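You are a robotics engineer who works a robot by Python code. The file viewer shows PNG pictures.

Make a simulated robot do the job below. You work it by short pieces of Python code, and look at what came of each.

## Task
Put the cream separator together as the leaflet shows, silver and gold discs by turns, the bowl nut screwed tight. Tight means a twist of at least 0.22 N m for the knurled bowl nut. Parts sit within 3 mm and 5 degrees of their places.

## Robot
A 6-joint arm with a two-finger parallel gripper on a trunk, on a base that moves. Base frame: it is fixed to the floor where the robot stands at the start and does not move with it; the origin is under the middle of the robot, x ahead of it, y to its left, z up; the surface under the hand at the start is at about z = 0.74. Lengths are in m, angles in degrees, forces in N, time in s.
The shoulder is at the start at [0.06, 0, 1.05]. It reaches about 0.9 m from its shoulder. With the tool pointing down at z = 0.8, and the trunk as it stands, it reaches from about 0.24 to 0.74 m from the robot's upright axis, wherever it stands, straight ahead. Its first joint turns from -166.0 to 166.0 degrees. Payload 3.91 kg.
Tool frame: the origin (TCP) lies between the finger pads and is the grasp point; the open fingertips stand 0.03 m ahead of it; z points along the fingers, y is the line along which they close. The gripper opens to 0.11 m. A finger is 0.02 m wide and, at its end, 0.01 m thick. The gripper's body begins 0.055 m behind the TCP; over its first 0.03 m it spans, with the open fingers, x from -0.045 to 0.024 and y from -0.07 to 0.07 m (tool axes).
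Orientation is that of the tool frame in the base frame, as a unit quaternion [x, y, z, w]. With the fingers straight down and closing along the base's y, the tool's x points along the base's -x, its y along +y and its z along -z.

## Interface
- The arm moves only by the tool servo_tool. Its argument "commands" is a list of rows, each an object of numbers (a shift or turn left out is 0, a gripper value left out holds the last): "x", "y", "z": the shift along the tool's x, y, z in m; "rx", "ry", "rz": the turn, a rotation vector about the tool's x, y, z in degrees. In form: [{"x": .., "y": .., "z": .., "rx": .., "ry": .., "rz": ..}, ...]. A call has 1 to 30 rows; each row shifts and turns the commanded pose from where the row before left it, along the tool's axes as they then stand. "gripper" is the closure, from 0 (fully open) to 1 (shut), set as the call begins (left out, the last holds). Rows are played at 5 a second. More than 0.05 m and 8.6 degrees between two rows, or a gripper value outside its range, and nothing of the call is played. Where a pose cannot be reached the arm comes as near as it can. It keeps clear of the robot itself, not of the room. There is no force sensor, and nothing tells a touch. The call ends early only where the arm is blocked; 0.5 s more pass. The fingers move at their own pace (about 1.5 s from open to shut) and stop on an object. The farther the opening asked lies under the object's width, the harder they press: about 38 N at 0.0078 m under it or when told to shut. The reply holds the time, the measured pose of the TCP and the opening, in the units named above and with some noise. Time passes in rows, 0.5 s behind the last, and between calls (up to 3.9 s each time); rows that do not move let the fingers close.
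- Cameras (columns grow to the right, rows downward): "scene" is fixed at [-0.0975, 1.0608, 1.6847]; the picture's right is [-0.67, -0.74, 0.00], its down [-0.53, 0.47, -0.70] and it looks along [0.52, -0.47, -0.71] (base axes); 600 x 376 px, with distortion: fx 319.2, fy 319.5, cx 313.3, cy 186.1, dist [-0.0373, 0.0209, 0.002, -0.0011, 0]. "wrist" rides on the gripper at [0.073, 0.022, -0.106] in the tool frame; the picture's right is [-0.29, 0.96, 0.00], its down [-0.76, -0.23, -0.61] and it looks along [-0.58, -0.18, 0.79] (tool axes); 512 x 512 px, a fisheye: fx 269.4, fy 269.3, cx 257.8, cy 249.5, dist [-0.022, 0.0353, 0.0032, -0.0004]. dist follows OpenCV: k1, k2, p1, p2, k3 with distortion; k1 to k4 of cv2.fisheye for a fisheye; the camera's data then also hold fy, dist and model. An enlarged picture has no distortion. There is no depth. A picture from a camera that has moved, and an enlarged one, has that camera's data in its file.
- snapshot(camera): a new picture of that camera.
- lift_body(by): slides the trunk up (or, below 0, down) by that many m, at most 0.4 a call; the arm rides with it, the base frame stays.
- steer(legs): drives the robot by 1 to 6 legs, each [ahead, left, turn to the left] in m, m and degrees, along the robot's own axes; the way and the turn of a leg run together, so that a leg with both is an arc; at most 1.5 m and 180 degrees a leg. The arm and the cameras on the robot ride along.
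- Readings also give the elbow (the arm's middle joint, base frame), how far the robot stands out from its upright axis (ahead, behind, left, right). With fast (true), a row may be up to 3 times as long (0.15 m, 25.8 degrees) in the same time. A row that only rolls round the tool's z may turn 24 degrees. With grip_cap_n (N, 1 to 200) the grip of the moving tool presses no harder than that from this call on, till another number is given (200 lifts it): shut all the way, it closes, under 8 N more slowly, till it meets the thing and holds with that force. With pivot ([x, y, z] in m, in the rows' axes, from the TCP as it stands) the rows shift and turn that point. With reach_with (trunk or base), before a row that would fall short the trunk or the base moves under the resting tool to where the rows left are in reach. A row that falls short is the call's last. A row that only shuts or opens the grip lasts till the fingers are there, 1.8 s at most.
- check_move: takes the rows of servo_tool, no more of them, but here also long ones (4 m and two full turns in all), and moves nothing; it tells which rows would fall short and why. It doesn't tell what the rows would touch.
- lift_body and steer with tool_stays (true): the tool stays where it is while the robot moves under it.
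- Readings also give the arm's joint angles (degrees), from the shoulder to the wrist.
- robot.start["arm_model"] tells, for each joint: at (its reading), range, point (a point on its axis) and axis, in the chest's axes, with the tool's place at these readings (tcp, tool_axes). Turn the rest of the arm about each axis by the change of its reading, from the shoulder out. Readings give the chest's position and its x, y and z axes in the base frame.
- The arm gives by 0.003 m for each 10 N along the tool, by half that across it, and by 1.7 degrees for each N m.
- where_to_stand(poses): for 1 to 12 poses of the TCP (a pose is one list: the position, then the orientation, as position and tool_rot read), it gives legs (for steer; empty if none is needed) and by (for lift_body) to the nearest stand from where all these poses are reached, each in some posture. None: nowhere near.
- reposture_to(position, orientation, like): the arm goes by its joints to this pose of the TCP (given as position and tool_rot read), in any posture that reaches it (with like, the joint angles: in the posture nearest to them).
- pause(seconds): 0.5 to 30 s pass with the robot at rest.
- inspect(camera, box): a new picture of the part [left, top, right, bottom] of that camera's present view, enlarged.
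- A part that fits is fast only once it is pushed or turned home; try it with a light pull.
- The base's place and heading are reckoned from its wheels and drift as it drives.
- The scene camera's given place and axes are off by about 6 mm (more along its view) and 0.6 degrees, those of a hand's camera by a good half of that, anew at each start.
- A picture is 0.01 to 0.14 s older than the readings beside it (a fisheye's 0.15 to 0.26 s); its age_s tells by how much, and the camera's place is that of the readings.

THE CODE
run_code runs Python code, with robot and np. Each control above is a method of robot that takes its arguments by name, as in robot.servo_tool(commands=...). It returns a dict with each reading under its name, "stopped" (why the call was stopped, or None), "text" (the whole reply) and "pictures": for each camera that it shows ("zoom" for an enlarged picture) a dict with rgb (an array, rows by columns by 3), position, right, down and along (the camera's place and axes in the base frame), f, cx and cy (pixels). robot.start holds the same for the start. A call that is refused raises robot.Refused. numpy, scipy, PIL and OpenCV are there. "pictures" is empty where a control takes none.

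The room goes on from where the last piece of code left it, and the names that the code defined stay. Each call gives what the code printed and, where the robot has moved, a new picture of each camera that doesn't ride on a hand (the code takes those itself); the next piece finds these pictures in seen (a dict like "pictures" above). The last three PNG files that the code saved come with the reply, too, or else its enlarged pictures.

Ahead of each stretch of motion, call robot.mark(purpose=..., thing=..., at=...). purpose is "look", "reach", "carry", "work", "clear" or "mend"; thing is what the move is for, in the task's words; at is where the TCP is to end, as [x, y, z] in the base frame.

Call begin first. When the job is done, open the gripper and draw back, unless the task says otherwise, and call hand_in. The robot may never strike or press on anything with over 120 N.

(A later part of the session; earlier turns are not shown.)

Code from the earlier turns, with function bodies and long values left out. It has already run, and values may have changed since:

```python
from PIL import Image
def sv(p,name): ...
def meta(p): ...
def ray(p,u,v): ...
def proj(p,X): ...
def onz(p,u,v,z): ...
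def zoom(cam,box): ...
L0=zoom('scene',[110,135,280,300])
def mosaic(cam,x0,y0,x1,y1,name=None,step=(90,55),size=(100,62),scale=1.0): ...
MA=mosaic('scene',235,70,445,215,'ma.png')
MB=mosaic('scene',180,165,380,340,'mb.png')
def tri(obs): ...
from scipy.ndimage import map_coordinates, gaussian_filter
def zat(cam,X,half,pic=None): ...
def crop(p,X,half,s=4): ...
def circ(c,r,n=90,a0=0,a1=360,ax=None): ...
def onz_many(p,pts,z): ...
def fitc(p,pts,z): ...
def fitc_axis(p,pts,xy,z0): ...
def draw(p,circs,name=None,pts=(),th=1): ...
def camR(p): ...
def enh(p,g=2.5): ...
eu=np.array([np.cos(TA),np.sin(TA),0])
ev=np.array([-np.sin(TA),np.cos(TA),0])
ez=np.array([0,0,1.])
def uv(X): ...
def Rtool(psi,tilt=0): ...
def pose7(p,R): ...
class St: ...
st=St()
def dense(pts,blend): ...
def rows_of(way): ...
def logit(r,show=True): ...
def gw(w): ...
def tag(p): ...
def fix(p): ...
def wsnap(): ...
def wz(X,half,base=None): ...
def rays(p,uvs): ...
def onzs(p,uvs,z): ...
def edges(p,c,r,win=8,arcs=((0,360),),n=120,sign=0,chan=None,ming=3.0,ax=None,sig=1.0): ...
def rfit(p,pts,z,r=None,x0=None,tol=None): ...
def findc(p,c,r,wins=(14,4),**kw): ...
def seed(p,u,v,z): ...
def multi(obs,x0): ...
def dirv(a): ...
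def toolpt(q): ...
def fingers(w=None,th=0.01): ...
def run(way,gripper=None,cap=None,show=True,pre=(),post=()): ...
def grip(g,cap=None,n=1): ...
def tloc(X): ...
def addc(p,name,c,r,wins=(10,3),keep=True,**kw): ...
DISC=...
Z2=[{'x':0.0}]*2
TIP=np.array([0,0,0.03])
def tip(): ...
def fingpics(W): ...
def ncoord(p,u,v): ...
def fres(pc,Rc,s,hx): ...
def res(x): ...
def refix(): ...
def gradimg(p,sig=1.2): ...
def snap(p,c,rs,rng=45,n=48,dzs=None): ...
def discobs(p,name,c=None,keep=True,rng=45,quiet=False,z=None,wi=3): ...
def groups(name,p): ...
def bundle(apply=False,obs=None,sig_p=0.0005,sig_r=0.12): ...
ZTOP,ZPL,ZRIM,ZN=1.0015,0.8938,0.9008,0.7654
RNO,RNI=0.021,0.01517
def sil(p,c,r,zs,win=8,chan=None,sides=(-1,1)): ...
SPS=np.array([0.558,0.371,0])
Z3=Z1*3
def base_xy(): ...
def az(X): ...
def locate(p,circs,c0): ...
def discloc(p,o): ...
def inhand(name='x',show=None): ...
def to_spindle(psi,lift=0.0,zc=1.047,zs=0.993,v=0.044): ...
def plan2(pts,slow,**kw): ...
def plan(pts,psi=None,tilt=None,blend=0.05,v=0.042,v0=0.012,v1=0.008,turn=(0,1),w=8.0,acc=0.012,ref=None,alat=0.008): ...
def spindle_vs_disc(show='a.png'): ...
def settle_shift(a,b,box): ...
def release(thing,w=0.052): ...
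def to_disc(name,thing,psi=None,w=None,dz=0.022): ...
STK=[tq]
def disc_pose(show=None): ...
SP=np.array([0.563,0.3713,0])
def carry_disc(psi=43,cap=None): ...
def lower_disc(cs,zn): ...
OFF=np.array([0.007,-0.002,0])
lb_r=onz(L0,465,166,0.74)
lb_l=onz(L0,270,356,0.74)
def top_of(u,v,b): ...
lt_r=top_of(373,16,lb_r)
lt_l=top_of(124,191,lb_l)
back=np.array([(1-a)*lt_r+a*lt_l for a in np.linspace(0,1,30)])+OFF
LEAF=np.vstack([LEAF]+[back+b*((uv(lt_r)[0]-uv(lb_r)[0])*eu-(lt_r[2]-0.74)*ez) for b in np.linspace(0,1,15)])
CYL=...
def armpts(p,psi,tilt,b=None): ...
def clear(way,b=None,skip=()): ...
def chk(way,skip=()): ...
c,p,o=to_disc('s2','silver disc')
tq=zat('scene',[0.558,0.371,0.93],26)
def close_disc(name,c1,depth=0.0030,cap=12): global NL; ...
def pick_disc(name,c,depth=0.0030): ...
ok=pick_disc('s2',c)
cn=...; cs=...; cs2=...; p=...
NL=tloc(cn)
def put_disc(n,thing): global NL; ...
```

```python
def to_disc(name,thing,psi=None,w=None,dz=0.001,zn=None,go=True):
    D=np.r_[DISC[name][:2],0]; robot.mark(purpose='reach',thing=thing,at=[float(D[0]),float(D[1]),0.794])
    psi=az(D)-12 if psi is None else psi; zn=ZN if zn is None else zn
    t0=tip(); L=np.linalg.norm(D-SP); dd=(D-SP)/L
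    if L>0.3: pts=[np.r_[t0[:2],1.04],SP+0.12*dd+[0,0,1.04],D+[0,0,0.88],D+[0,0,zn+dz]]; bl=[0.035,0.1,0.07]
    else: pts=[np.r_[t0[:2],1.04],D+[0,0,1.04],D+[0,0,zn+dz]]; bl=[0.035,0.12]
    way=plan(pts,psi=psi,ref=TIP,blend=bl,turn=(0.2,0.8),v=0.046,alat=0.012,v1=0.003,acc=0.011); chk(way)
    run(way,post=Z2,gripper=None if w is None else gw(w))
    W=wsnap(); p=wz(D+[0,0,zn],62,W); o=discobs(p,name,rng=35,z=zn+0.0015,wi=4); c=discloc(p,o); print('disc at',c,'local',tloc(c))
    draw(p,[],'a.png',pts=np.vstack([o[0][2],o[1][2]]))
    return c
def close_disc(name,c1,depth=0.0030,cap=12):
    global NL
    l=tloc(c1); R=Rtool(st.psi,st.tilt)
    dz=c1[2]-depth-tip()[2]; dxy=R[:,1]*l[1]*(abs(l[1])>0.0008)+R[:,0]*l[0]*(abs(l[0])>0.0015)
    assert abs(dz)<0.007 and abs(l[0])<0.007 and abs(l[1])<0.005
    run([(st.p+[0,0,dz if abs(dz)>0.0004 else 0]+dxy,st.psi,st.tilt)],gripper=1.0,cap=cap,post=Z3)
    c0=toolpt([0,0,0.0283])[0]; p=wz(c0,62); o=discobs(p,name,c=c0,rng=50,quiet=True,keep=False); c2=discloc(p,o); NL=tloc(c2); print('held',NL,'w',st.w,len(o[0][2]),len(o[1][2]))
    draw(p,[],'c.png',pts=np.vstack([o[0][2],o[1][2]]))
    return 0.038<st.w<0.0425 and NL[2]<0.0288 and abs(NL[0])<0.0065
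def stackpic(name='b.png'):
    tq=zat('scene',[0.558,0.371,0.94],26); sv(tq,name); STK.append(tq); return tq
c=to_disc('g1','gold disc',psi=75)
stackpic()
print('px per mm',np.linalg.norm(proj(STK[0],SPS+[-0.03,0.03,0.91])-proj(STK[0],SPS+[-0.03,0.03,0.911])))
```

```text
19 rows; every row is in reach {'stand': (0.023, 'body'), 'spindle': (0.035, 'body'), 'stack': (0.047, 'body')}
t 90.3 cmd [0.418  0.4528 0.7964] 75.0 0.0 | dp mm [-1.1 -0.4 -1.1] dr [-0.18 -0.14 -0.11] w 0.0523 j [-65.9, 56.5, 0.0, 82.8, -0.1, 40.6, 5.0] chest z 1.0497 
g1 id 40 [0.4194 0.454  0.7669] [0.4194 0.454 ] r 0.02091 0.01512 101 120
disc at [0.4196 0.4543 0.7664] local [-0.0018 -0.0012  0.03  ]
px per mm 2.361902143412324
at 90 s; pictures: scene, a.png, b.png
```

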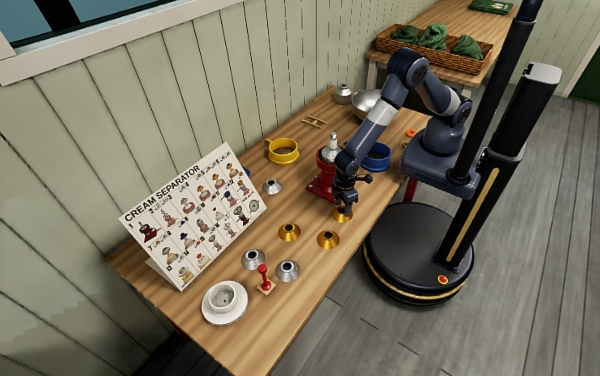

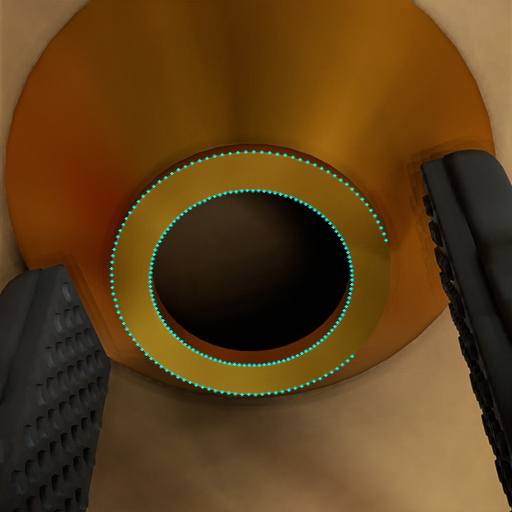

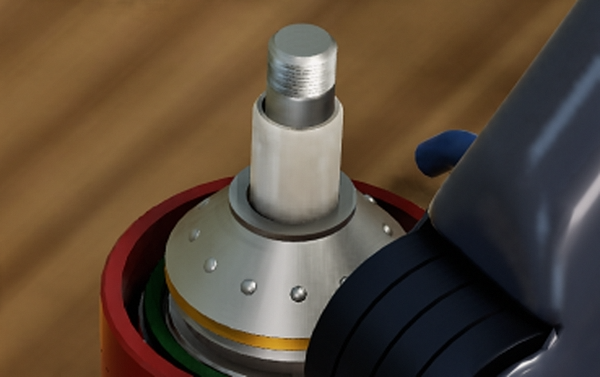

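```python
def close_disc(name,c1,depth=0.0030,cap=12):
    global NL
    l=tloc(c1); R=Rtool(st.psi,st.tilt)
    dz=c1[2]-depth-tip()[2]; dxy=R[:,1]*l[1]*(abs(l[1])>0.0008)+R[:,0]*l[0]*(abs(l[0])>0.0015)
    assert abs(dz)<0.007 and abs(l[0])<0.007 and abs(l[1])<0.005
    way=[(st.p+[0,0,dz if abs(dz)>0.0004 else 0]+dxy,st.psi,st.tilt)]
    if dz<-0.0008 or np.linalg.norm(dxy)>0.002:
        run(way); grip(1.0,cap=cap,n=3)
    else: run(way,gripper=1.0,cap=cap,post=Z3)
    c0=toolpt([0,0,0.0283])[0]; p=wz(c0,62); o=discobs(p,name,c=c0,rng=50,quiet=True,keep=False); c2=discloc(p,o); NL=tloc(c2); print('held',NL,'w',st.w,len(o[0][2]),len(o[1][2]))
    draw(p,[],'c.png',pts=np.vstack([o[0][2],o[1][2]]))
    return 0.038<st.w<0.0425 and NL[2]<0.0288 and abs(NL[0])<0.0065
def put_disc(n,thing):
    global NL
    NL=tloc(cn); assert np.linalg.norm((cs2-cn)[:2])<0.003 and abs(cs2[2]-ZTOP)<0.004
    A=(cs+cs2)/2; A[2]=cs2[2]
    TQ0=lower_disc(A,0.9292+0.005*(n-1)+0.0008)
    p=wz(toolpt(NL)[0]+[0,0,0.01],85); draw(p,[(toolpt(NL)[0],RNO)],'a.png')
    assert 0.037<st.w<0.043
    release(thing)
    tq=zat('scene',[0.558,0.371,0.93],26); Image.fromarray(np.hstack([TQ0['rgb'],tq['rgb']])).save('b.png')
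ok=close_disc('g1',c); print(ok)
if ok:
    robot.mark(purpose='carry',thing='gold disc',at=[0.563,0.3713,0.973])
    cn,cs,cs2,p,k=carry_disc()
```

```text
t 90.8 cmd [0.4196 0.4543 0.7934] 75.0 0.0 | dp mm [-0.2 -1.9  1.7] dr [-0.18 -0.14 -0.11] w 0.0523 j [-65.8, 56.9, 0.0, 82.5, -0.1, 40.5, 4.9] chest z 1.0497 
t 92.4 cmd [0.4196 0.4543 0.7934] 75.0 0.0 | dp mm [-1.5 -1.   1. ] dr [-0.18 -0.14 -0.11] w 0.0409 j [-65.8, 56.9, 0.0, 82.3, -0.1, 40.9, 4.9] chest z 1.0497 
held [ 0.0009 -0.      0.0285] w 0.0409 93 117
True
17 rows; every row is in reach {'stand': (0.022, 'body'), 'stack': (0.046, 'body')}
t 96.3 cmd [0.5637 0.372  1.0215] 43.0 0.0 | dp mm [-1.2 -0.2  2.6] dr [0.   0.   0.18] w 0.0217 j [-45.8, 30.0, 0.0, 81.5, 0.1, 68.4, 16.5] chest z 1.0497 
neck [0.5642 0.3711 0.993 ] r 0.02063 9 local [ 0.0002 -0.001   0.0285] | top [0.5622 0.3712 1.0015] r 0.00877 117 by size [0.5639 0.372  0.9983]
at 96 s; pictures: scene, c.png, a.png
```

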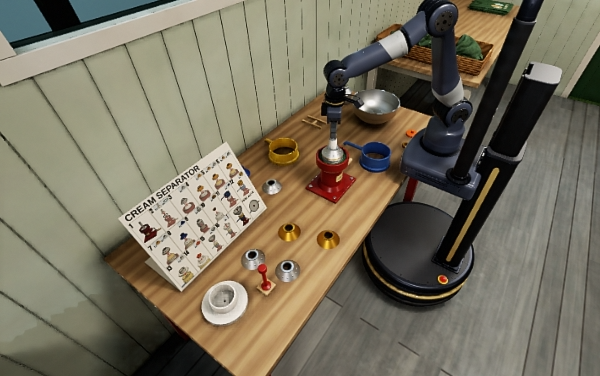

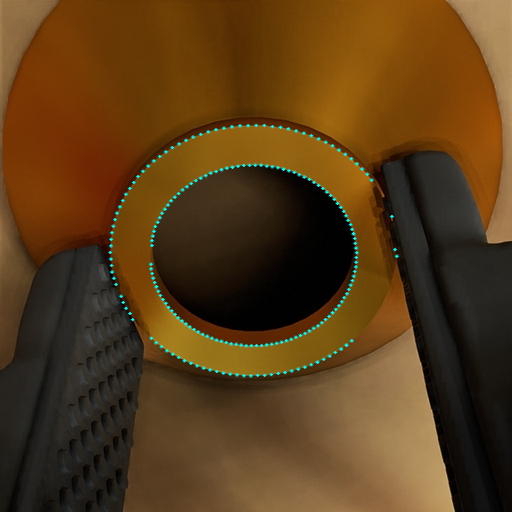

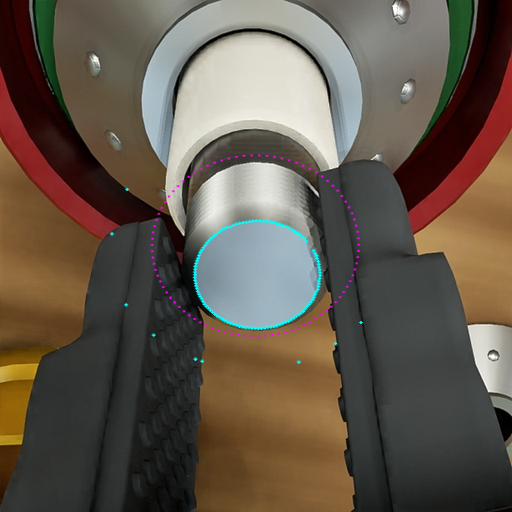

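```python
W=wsnap(); Image.fromarray(W['rgb']).resize((1024,1024),Image.BICUBIC).save('w.png')
M1=mosaic('scene',240,90,480,376,'a.png',scale=0.7)
```

```text
at 96 s; pictures: w.png, a.png
```

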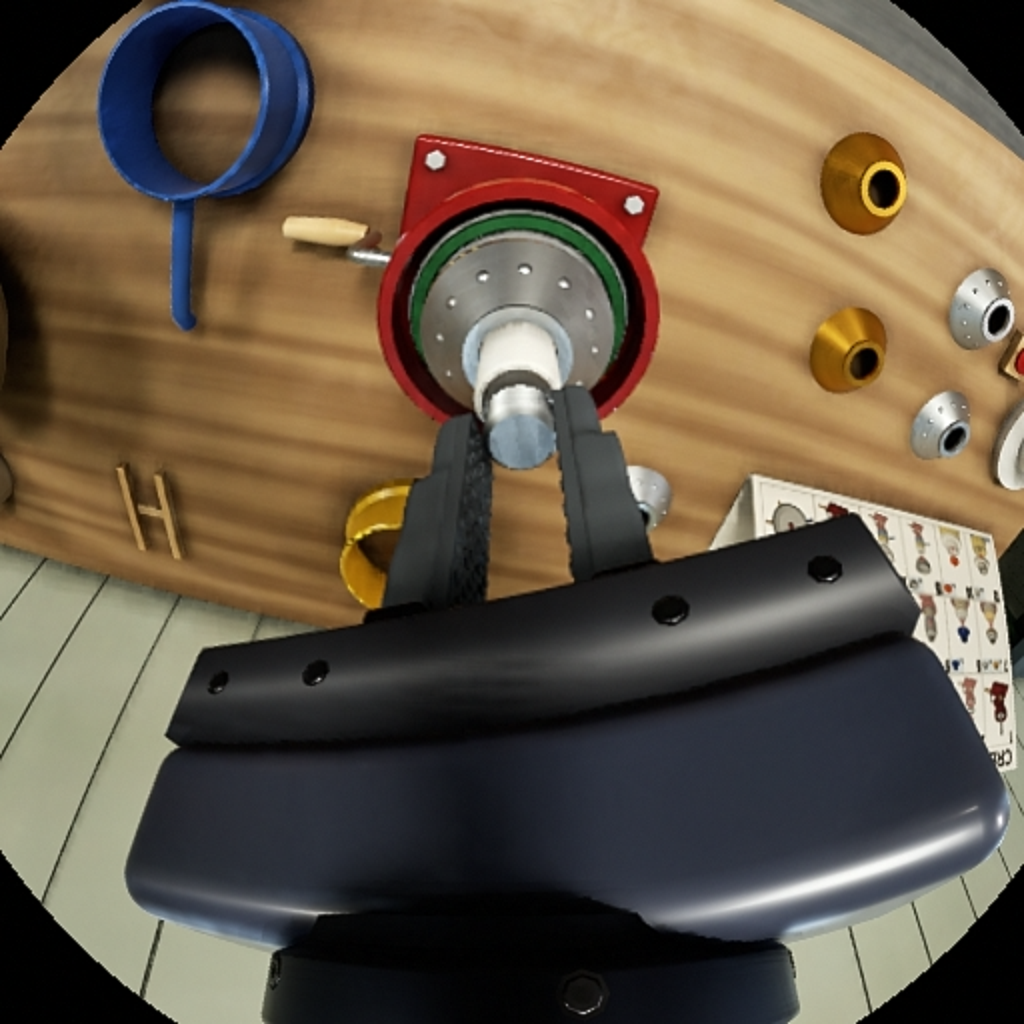

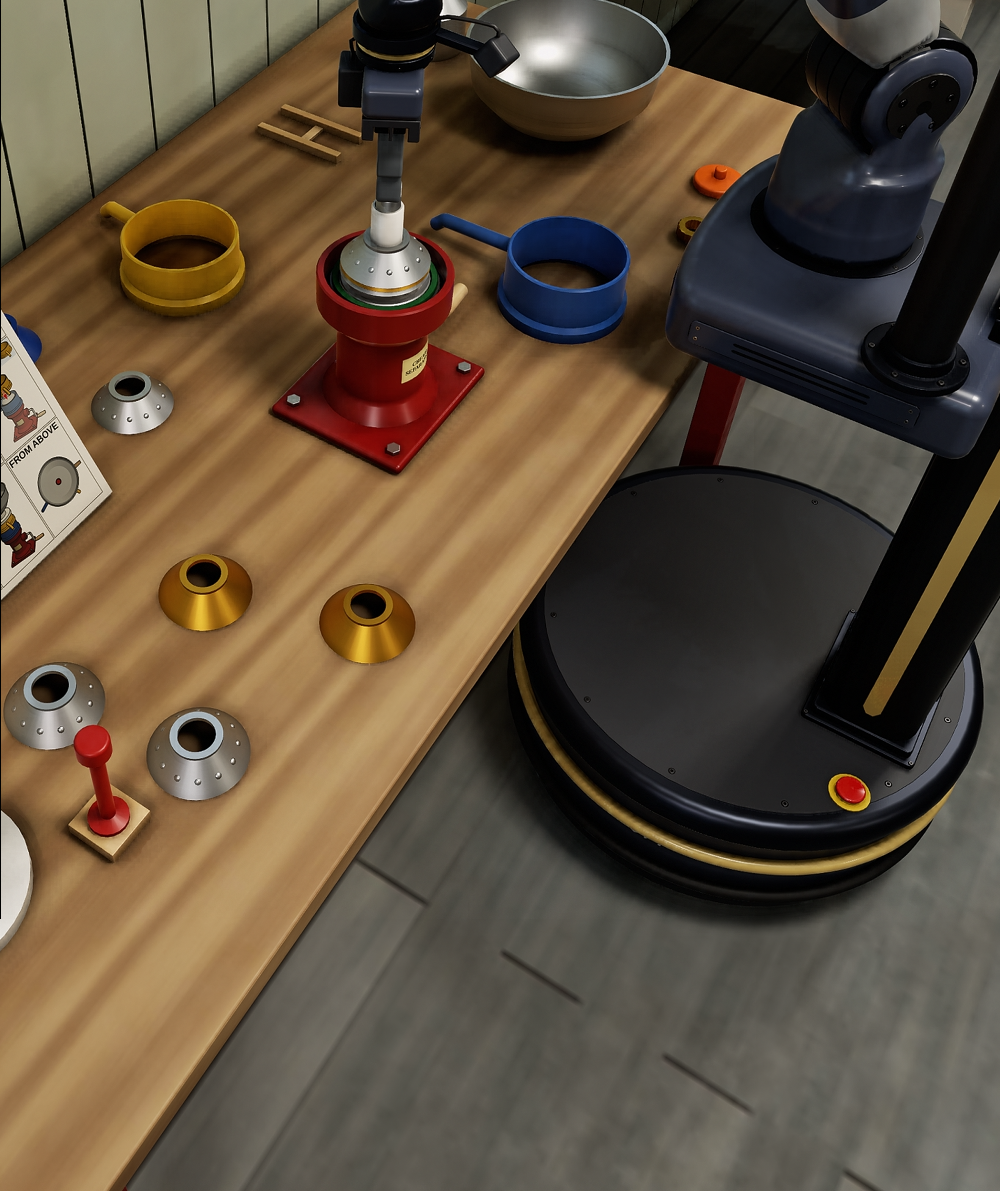

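```python
cur=robot.snapshot(camera='scene')['pictures']['scene']
M2=mosaic('scene',360,0,600,376,None,scale=0.55); M3=mosaic('scene',0,0,360,376,None,scale=0.55)
sv(dict(rgb=enh(M2)),'a.png'); sv(M3,'c.png')
tq=zat('scene',[0.558,0.371,0.94],26); sv(tq,'b.png')
```

```text
at 96 s; pictures: a.png, c.png, b.png
```

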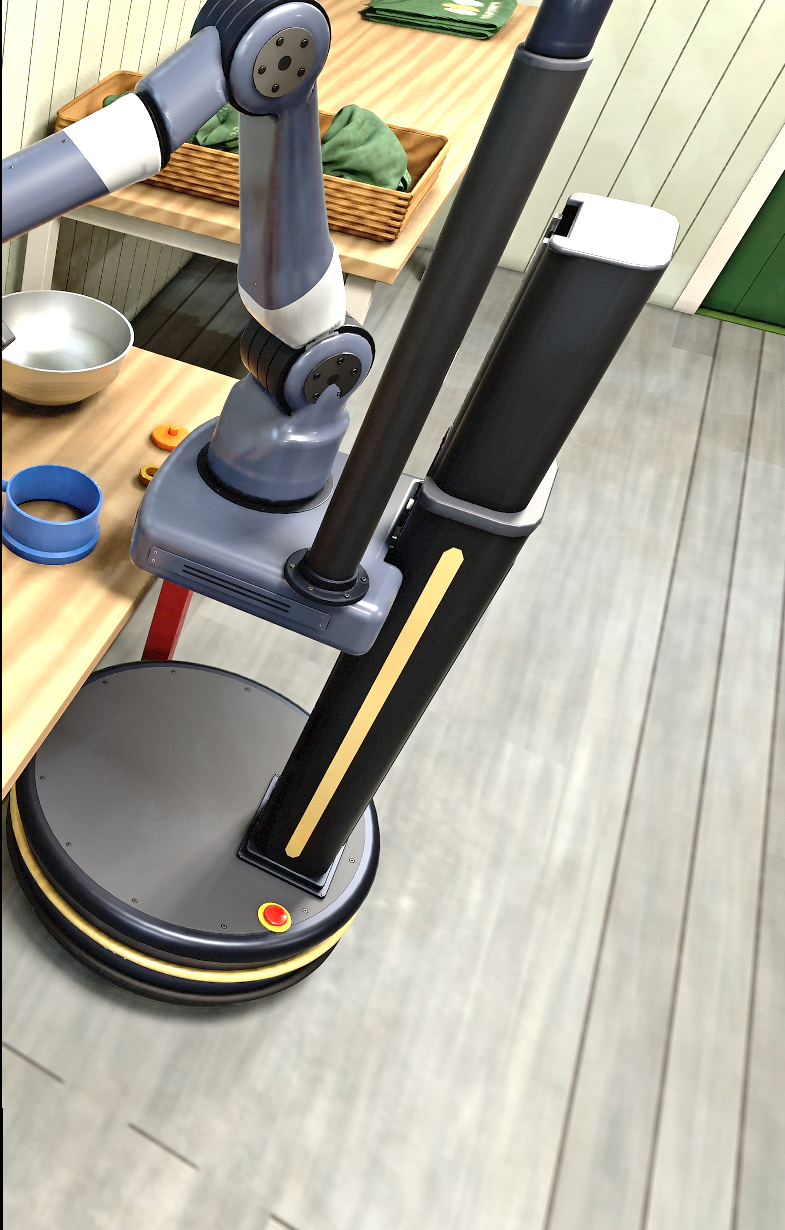

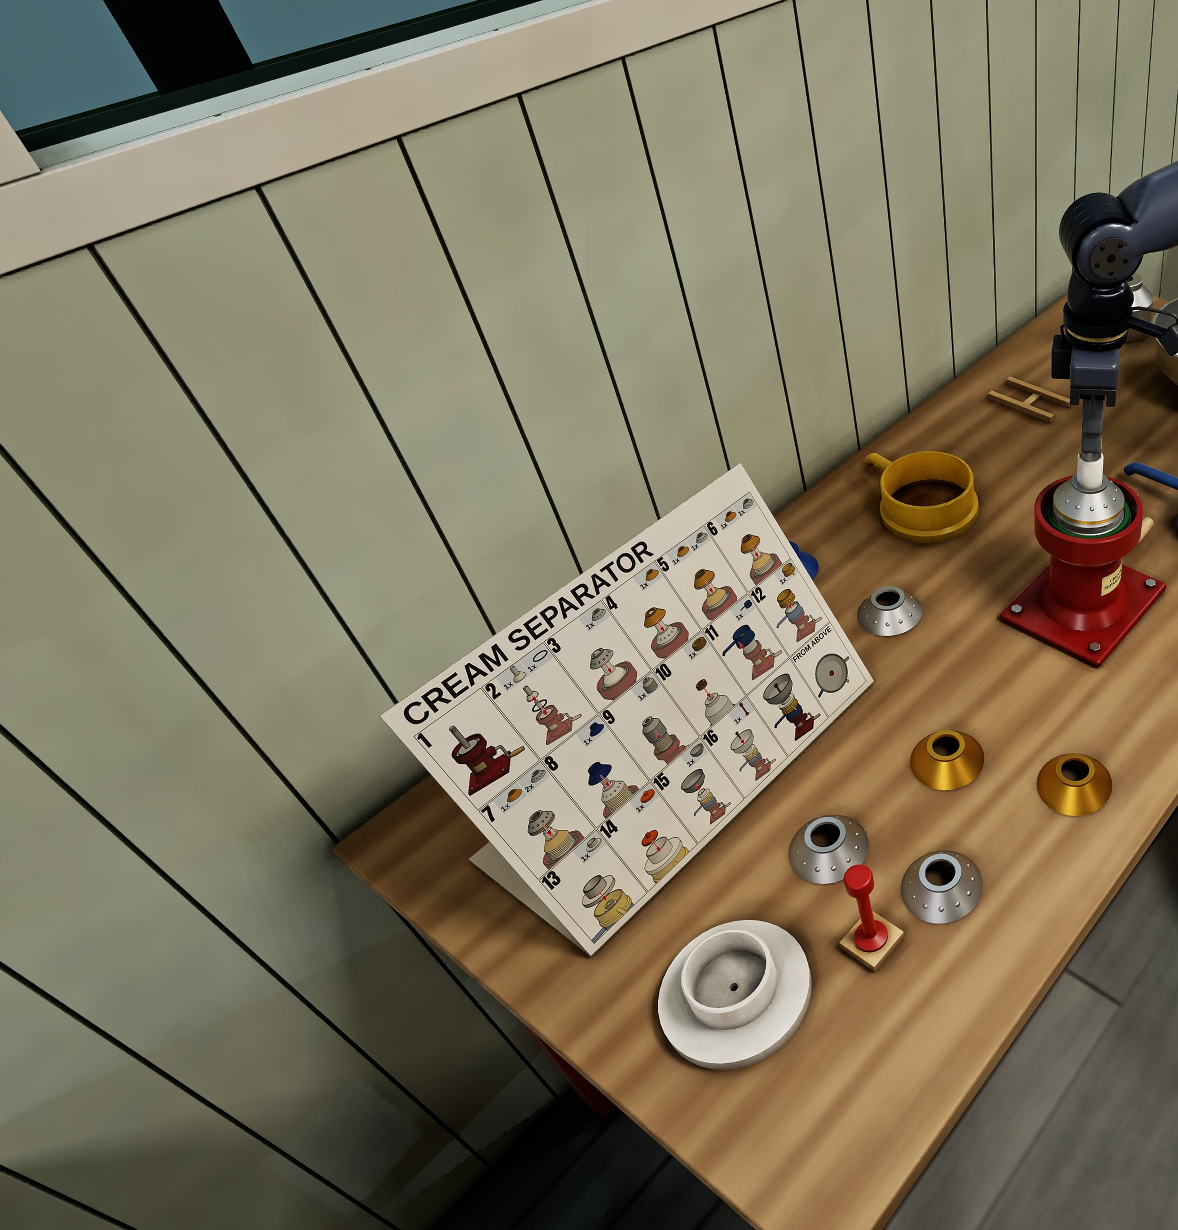

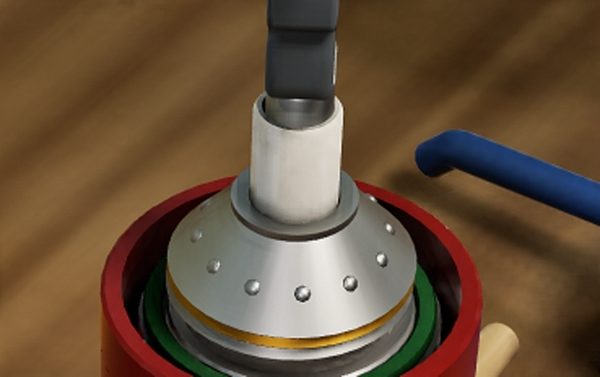

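```python
MA2=mosaic('scene',235,70,445,215); MB2=mosaic('scene',180,165,380,340)
def dif(a,b):
    d=np.abs(gaussian_filter(a['rgb'].astype(float),(1.2,1.2,0))-gaussian_filter(b['rgb'].astype(float),(1.2,1.2,0))).max(2)
    return np.clip(b['rgb']*0.5+(d[...,None]*np.array([4,0,4])),0,255).astype(np.uint8)
Image.fromarray(dif(MA,MA2)).save('a.png'); Image.fromarray(dif(MB,MB2)).save('b.png')
zs=[zoom('wrist',b) for b in ([0,100,130,300],[300,210,420,300],[160,220,260,320],[380,0,512,130])]
Image.fromarray(np.vstack([np.hstack([z['rgb'] for z in zs[:2]]),np.hstack([z['rgb'] for z in zs[2:]])])).save('c.png')
```

```text
at 96 s; pictures: a.png, b.png, c.png
```

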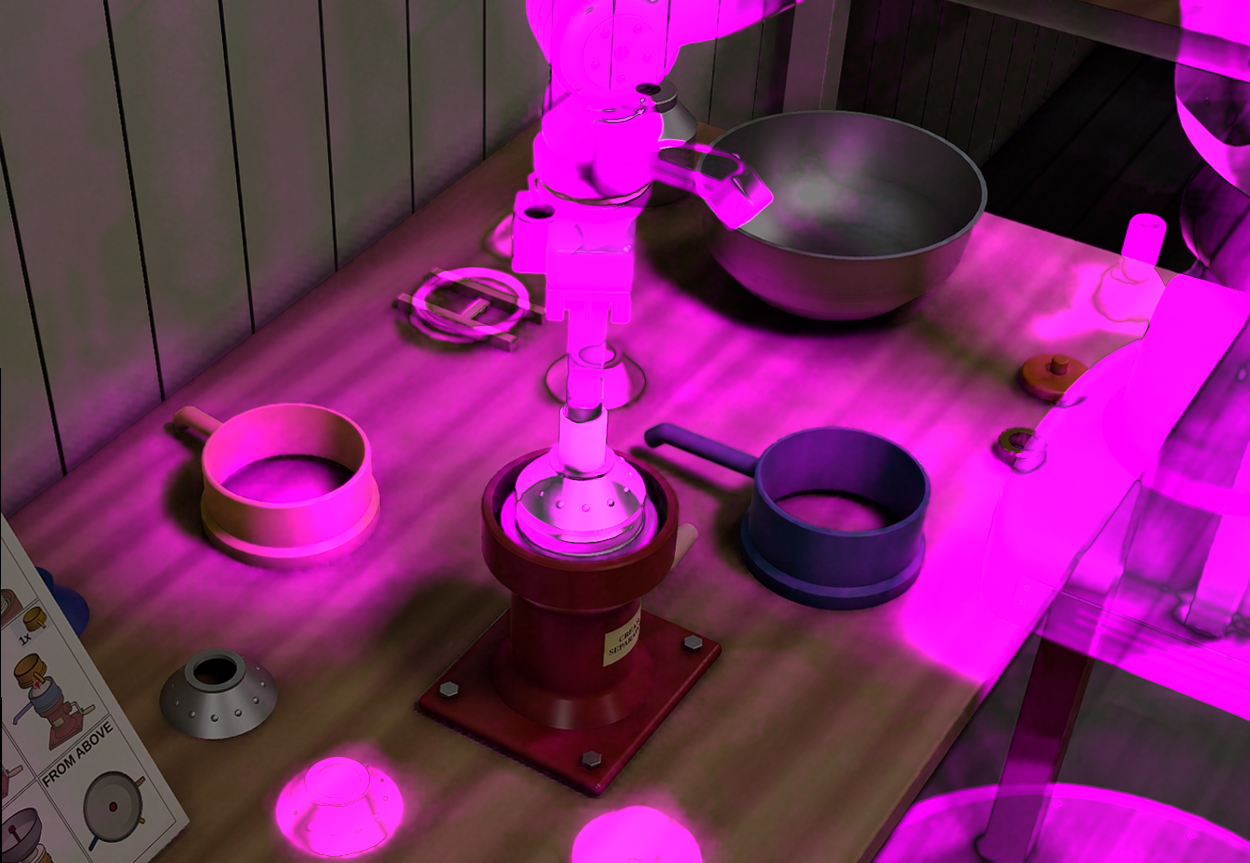

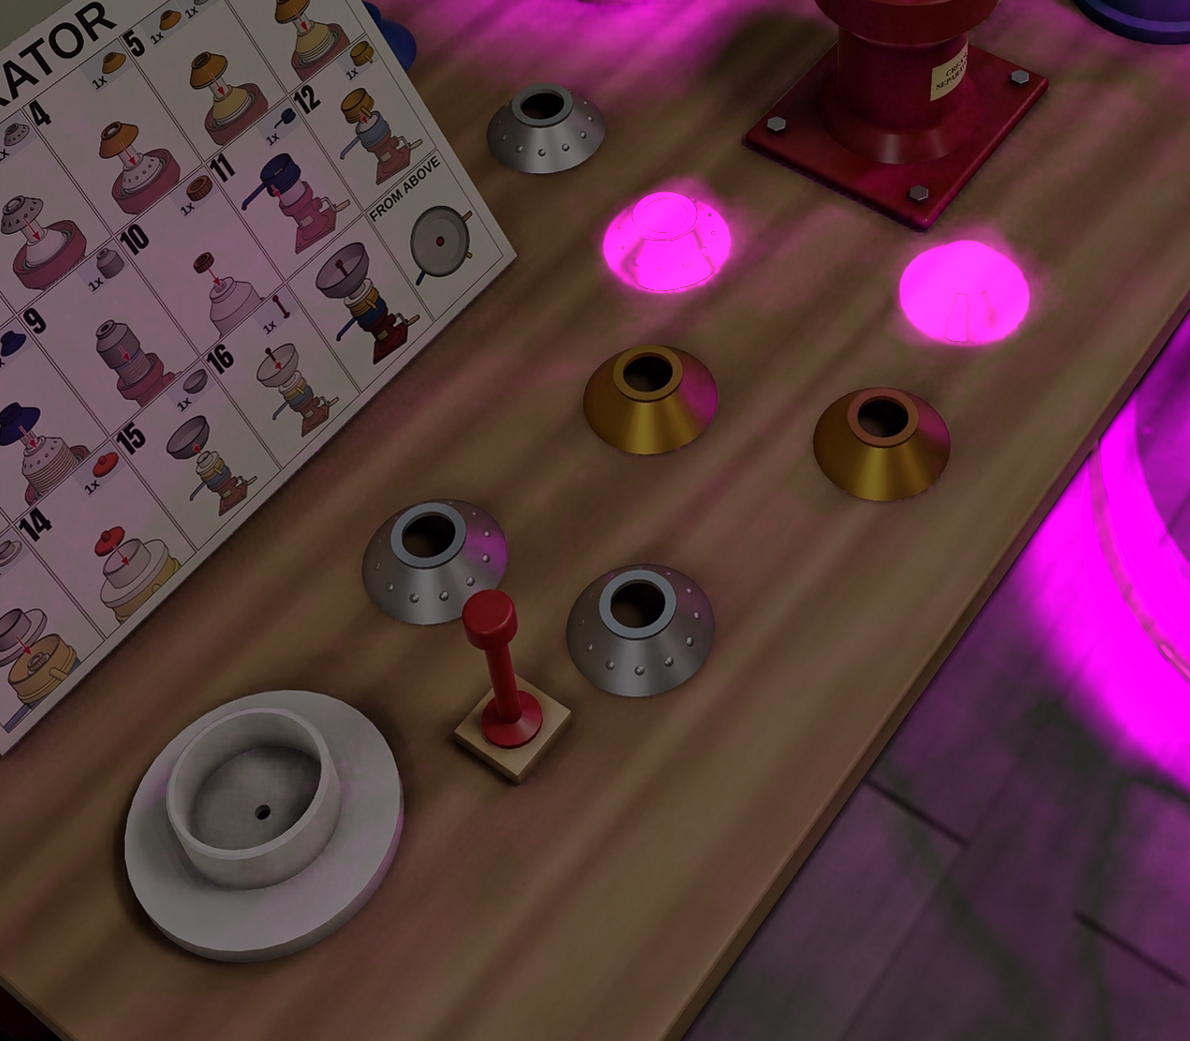

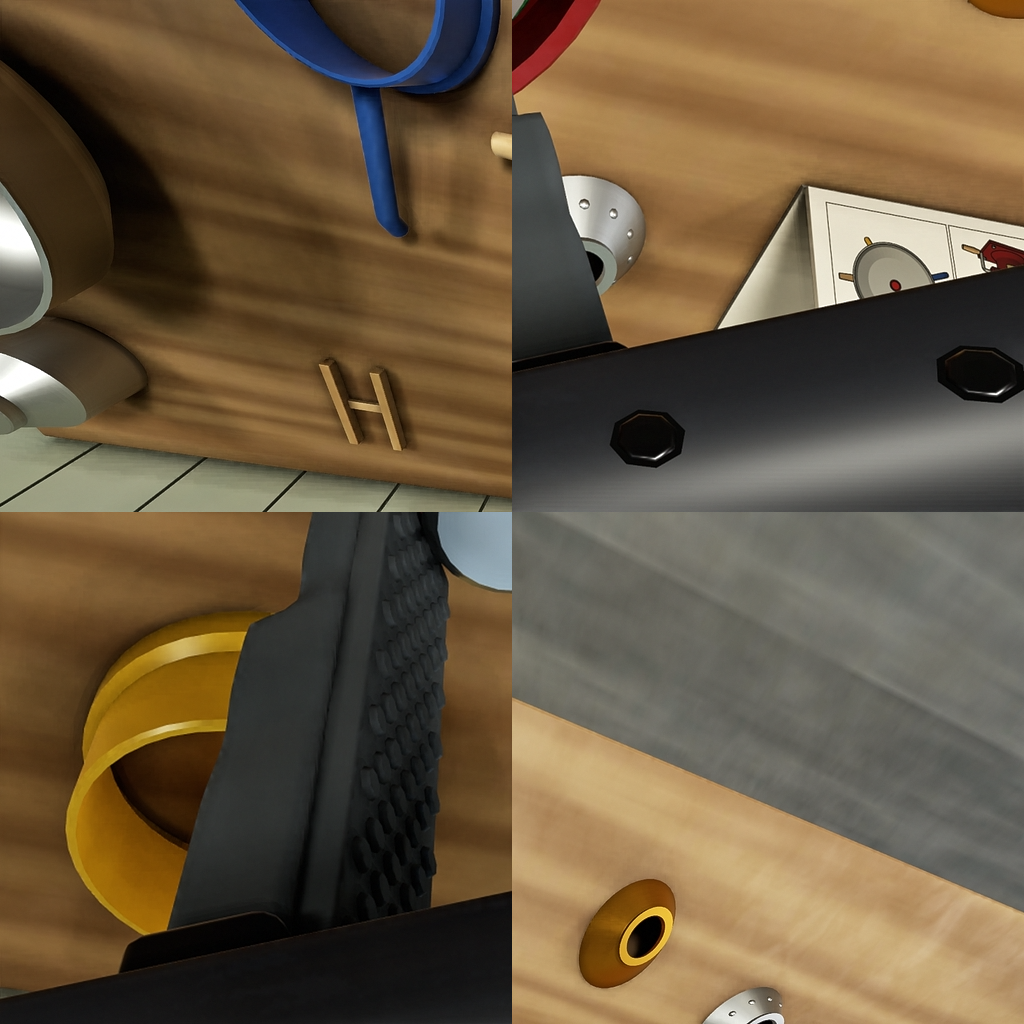

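```python
robot.mark(purpose='mend',thing='gold disc',at=[float(a) for a in st.p])
grip(gw(0.052))
r=robot.pause(seconds=2.0); logit(r)
W=wsnap(); sv(W,'w.png')
M1=mosaic('scene',240,90,600,376,None,scale=0.6); sv(dict(rgb=enh(M1)),'a.png')
```

```text
t 97.2 cmd [0.5637 0.372  1.0215] 43.0 0.0 | dp mm [-1.1 -1.1 -2.2] dr [0.   0.   0.18] w 0.0517 j [-45.7, 30.2, 0.0, 81.9, 0.0, 67.9, 16.4] chest z 1.0494 
t 99.2 cmd [0.5637 0.372  1.0215] 43.0 0.0 | dp mm [-1.3 -0.9 -2. ] dr [0.   0.   0.18] w 0.0517 j [-45.7, 30.2, 0.0, 81.9, 0.0, 67.9, 16.4] chest z 1.0494
at 99 s; pictures: scene, w.png, a.png
```

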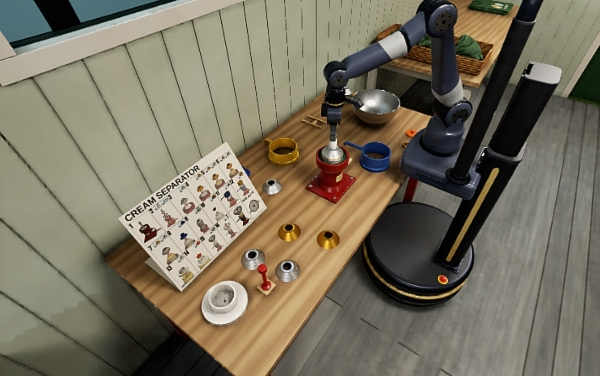

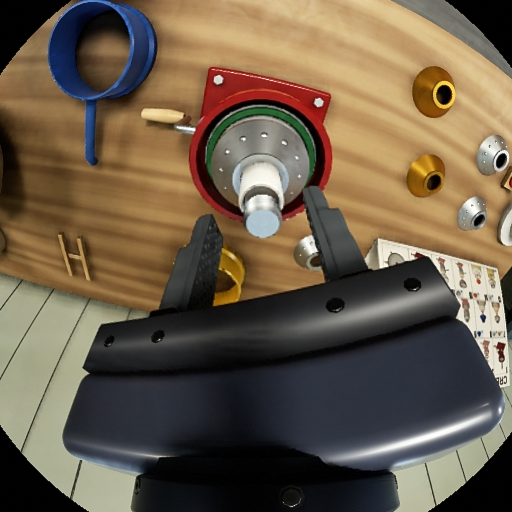

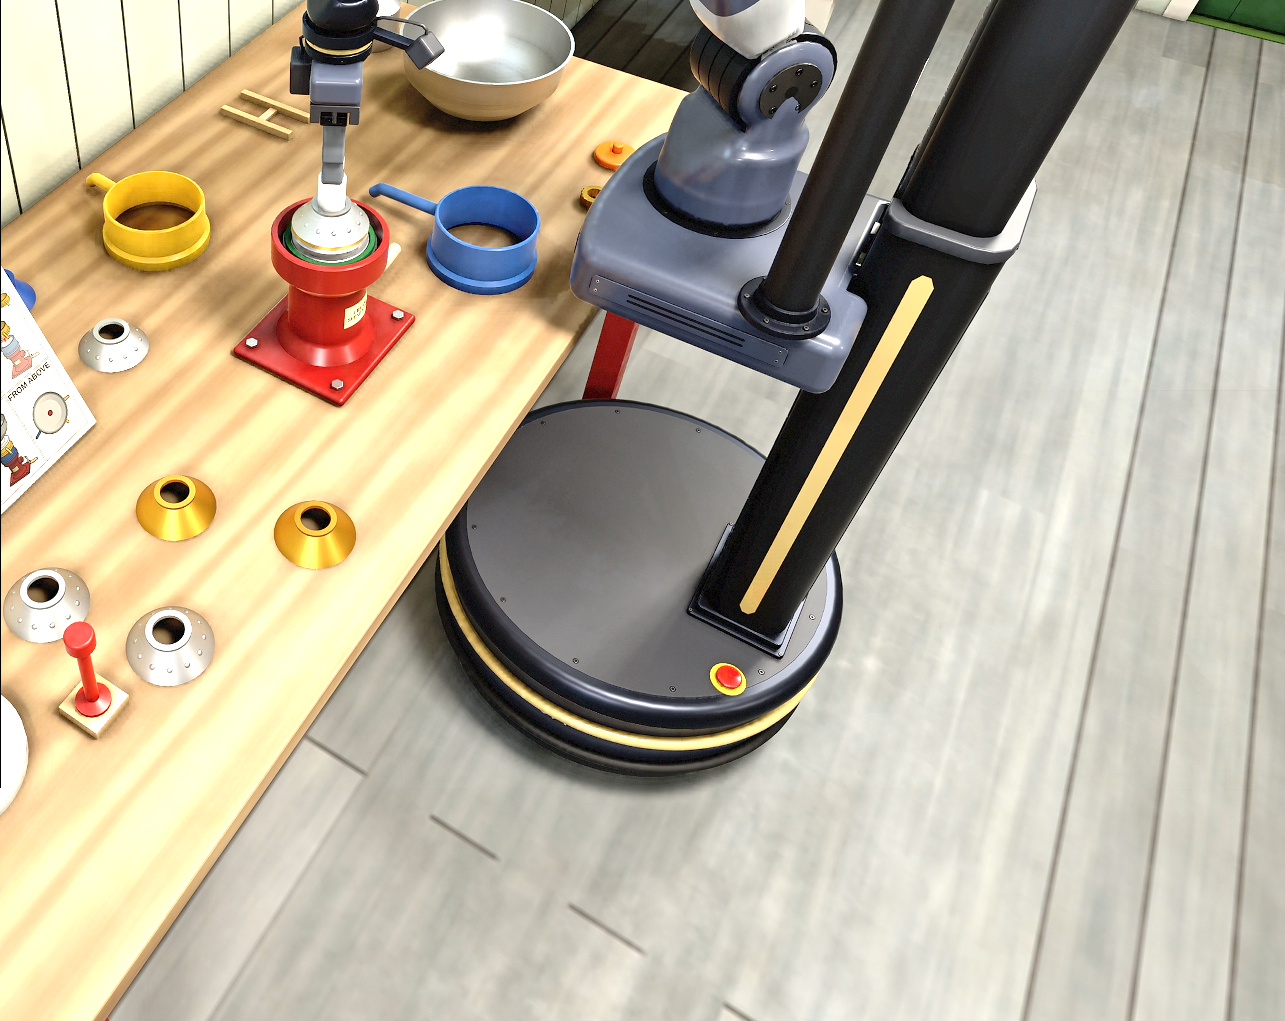

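```python
robot.mark(purpose='mend',thing='gold disc',at=[0.76,0.25,1.09])
t0=tip()
way=plan([np.r_[t0[:2],1.06],[0.76,0.27,1.06]],psi=95,tilt=-15,ref=TIP,blend=0.04,turn=(0.2,1.0)); chk(way)
run(way,post=Z2)
W=wsnap(); Image.fromarray(W['rgb']).resize((1024,1024),Image.BICUBIC).save('w.png')
```

```text
13 rows; every row is in reach {}
t 102.9 cmd [0.7607 0.2623 1.089 ] 95.0 -15.0 | dp mm [-1.4  1.1 -2.2] dr [-0.2   0.17 -0.15] w 0.0517 j [-14.5, 31.7, 0.0, 68.4, 14.2, 74.4, -69.5] chest z 1.0494
at 103 s; pictures: scene, w.png
```

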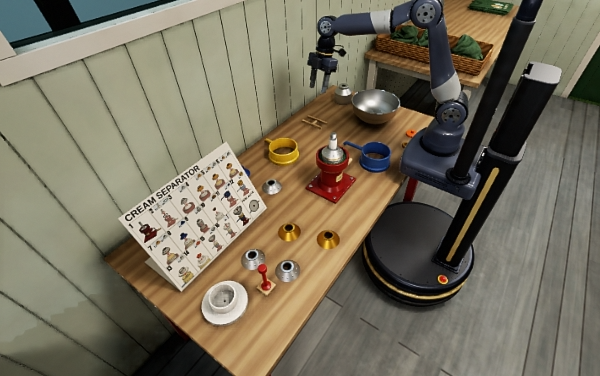

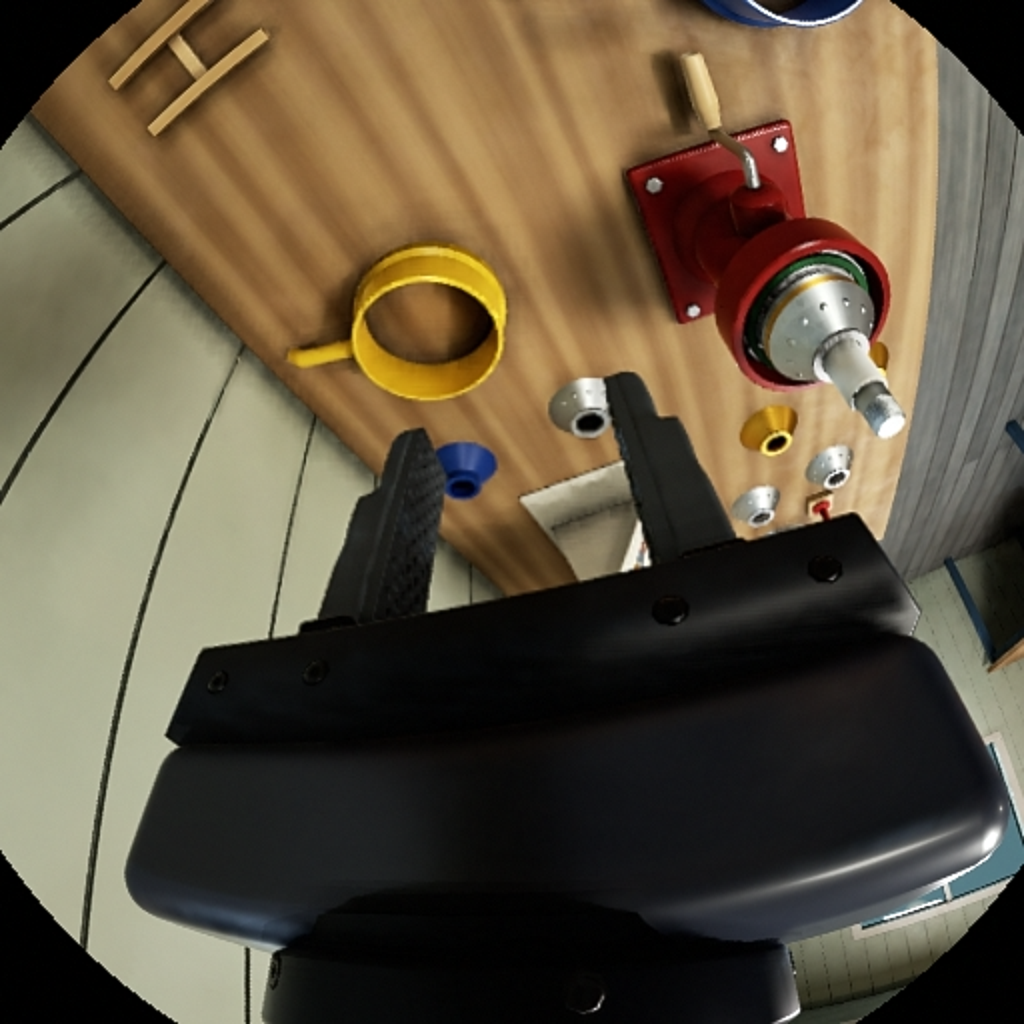

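```python
def UV(u,v,z=0.): return u*eu+v*ev+z*ez
def boxd(Q,lo,hi):
    q=np.c_[Q@eu,Q@ev,Q[:,2]]; return np.linalg.norm(np.maximum(np.maximum(np.array(lo)-q,q-np.array(hi)),0),axis=1)
def clear(way,b=None,skip=()):
    best={}
    for p,ps,ti in way:
        o=armpts(p,ps,ti,b); o.append(('tip',p+0.02*Rtool(ps,ti)[:,2],0.0)); Q=np.array([q for _,q,_ in o]); rad=np.array([r for _,_,r in o])
        ds={k:np.hypot(np.maximum(np.hypot(Q[:-1,0]-c[0],Q[:-1,1]-c[1])-c[2],0),np.maximum(np.maximum(Q[:-1,2]-c[3],0.74-Q[:-1,2]),0))-rad[:-1] for k,c in CYL.items() if k not in skip}
        ds['leaflet']=np.linalg.norm(Q[:,None]-LEAF[None],axis=2).min(1)-rad; ds['wall']=1.09-Q@eu-rad
        ds['table']=boxd(Q,[0.385,-0.53,0.62],[1.09,0.97,0.74])-rad; ds['floor']=Q[:,2]-rad
        for k,d in ds.items():
            i=int(np.argmin(d))
            if k not in best or d[i]<best[k][0]: best[k]=(round(float(d[i]),3),o[i][0])
    return {k:v for k,v in best.items() if v[0]<0.05}
way=plan([UV(0.55,0.27,1.08),UV(0.24,0.40,1.0),UV(0.25,0.42,0.56)],psi=14,tilt=-30,ref=TIP,blend=0.15,turn=(0.05,0.8),v=0.046); chk(way)
robot.mark(purpose='mend',thing='gold disc',at=[float(a) for a in way[-1][0]])
run(way,post=Z2)
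W=wsnap(); Image.fromarray(enh(W)).resize((1024,1024),Image.BICUBIC).save('w.png')
```

```text
28 rows; would fall short: row 16, 17, 18, 19, 20, 21, 22, 23, 24, 25, 26, 27, 28 (row 16: the arm would meet the robot's body; short by 0.031 m and 3.0 degrees; another posture of the arm reaches the last pose; with reach_with the robot looks for a place from which the rows are in reach) {}
Traceback (most recent call last):
  File "code65", line 16, in <module>
    way=plan([UV(0.55,0.27,1.08),UV(0.24,0.40,1.0),UV(0.25,0.42,0.56)],psi=14,tilt=-30,ref=TIP,blend=0.15,turn=(0.05,0.8),v=0.046); chk(way)
                                                                                                                                    ~~~^^^^^
  File "code55", line 32, in chk
    assert 'every row is in reach' in r['text'] and all(v[0]>0.002 for v in cl.values())
           ^^^^^^^^^^^^^^^^^^^^^^^^^^^^^^^^^^^^^^^^^^^^^^^^^^^^^^^^^^^^^^^^^^^^^^^^^^^^^
AssertionError
at 103 s; pictures: scene
```

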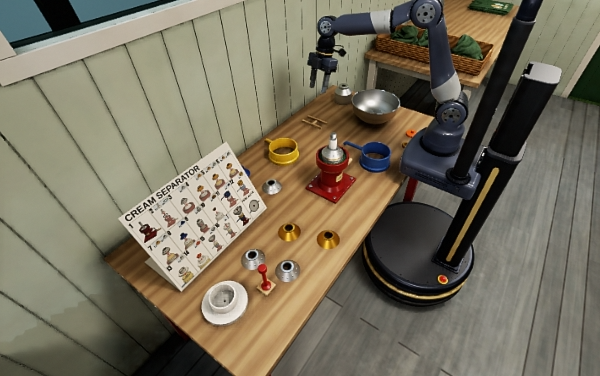

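```python
for (u1,u2,v_,z_,ti) in [(0.28,0.33,0.40,0.53,-30),(0.29,0.36,0.40,0.52,-30),(0.30,0.36,0.40,0.52,-20),(0.30,0.33,0.40,0.52,-10)]:
    way=plan([UV(0.55,0.27,1.08),UV(u1,v_,1.02),UV(u1,v_,0.62),UV(u2,v_,z_)],psi=14,tilt=ti,ref=TIP,blend=[0.15,0.12,0.05],turn=(0.05,1.0),v=0.048)
    r=robot.check_move(commands=rows_of(way)[:30]); print(u1,u2,len(way),r['text'][:150],clear(way))
```

```text
0.28 0.33 29 would fall short: row 18, 19, 20, 21, 22, 23, 24 (row 18: the arm would meet the robot's body; short by 0.008 m and 1.0 degrees; another posture of th {}
0.29 0.36 30 every row is in reach {'table': (0.031, 'body')}
0.3 0.36 29 every row is in reach {'table': (0.014, 'body')}
0.3 0.33 29 every row is in reach {'table': (0.027, 'body')}
at 103 s; pictures: scene
```

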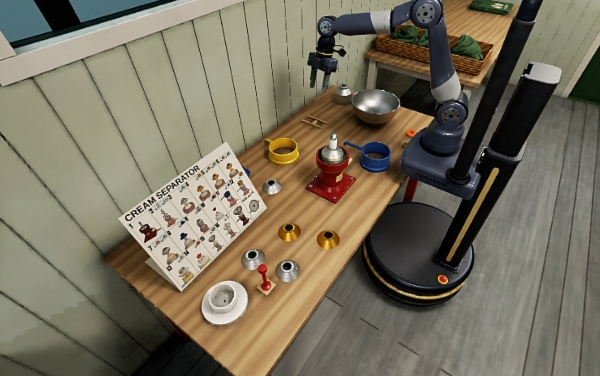

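```python
way=plan([UV(0.55,0.27,1.08),UV(0.29,0.40,1.02),UV(0.29,0.40,0.62),UV(0.35,0.40,0.52)],psi=14,tilt=-25,ref=TIP,blend=[0.15,0.12,0.05],turn=(0.05,1.0),v=0.048); chk(way)
robot.mark(purpose='mend',thing='gold disc',at=[float(a) for a in way[-1][0]])
run(way)
r=robot.pause(seconds=0.5); logit(r)
W=wsnap(); Image.fromarray(enh(W)).resize((1024,1024),Image.BICUBIC).save('w.png')
```

```text
29 rows; every row is in reach {'table': (0.033, 'body')}
t 109.7 cmd [0.2322 0.4689 0.5472] 14.0 -25.0 | dp mm [-1.4 -0.4  0.2] dr [-0.2  -0.04  0.19] w 0.0517 j [-97.3, 96.3, 0.0, 54.0, -40.1, 40.4, 130.5] chest z 1.0497 
t 110.2 cmd [0.2322 0.4689 0.5472] 14.0 -25.0 | dp mm [-1.4 -0.4  0.2] dr [-0.2  -0.04  0.19] w 0.0517 j [-97.3, 96.3, 0.0, 54.0, -40.1, 40.4, 130.5] chest z 1.0497
at 110 s; pictures: scene, w.png
```

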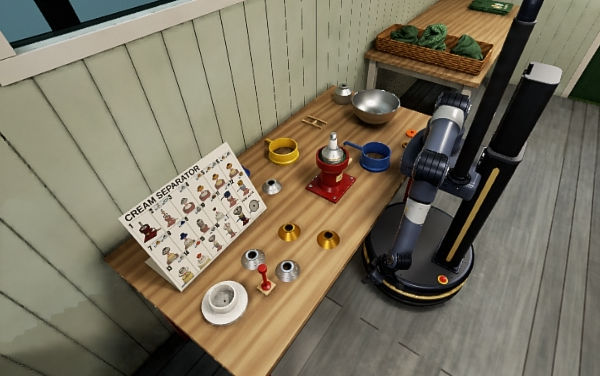

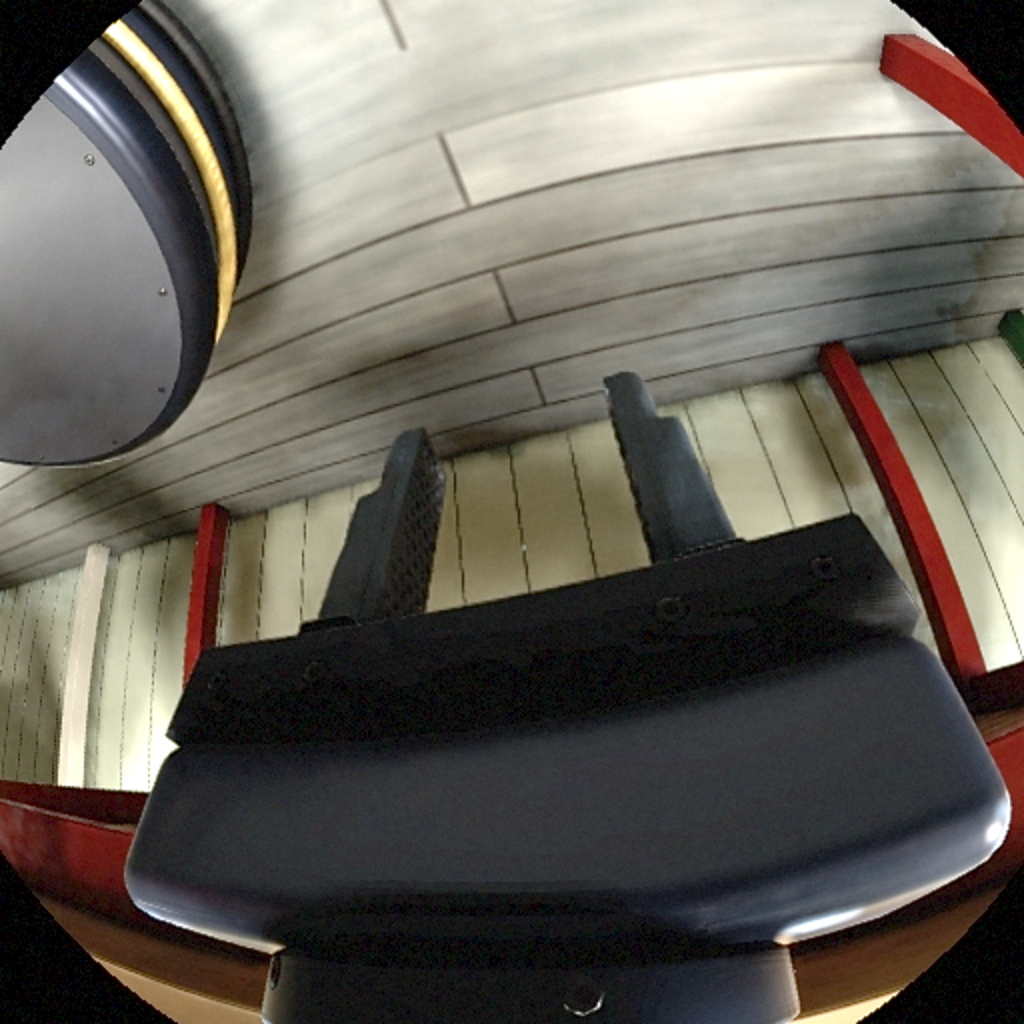

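```python
tq=zat('scene',[0.558,0.371,0.94],26); big=zat('scene',[0.548,0.381,0.915],14)
Image.fromarray(np.vstack([np.hstack([STK[-1]['rgb'],tq['rgb']]),np.hstack([enh(big),STK[1]['rgb']])])).save('b.png')
zs=[zoom('wrist',b) for b in ([0,190,130,320],[150,180,280,310],[380,110,512,240],[270,150,370,250])]
Image.fromarray(np.vstack([np.hstack([enh(z) for z in zs[:2]]),np.hstack([enh(z) for z in zs[2:]])])).save('c.png')
M1=mosaic('scene',320,60,520,260,None,scale=1.0); sv(dict(rgb=enh(M1)),'a.png')
```

```text
at 110 s; pictures: b.png, c.png, a.png
```

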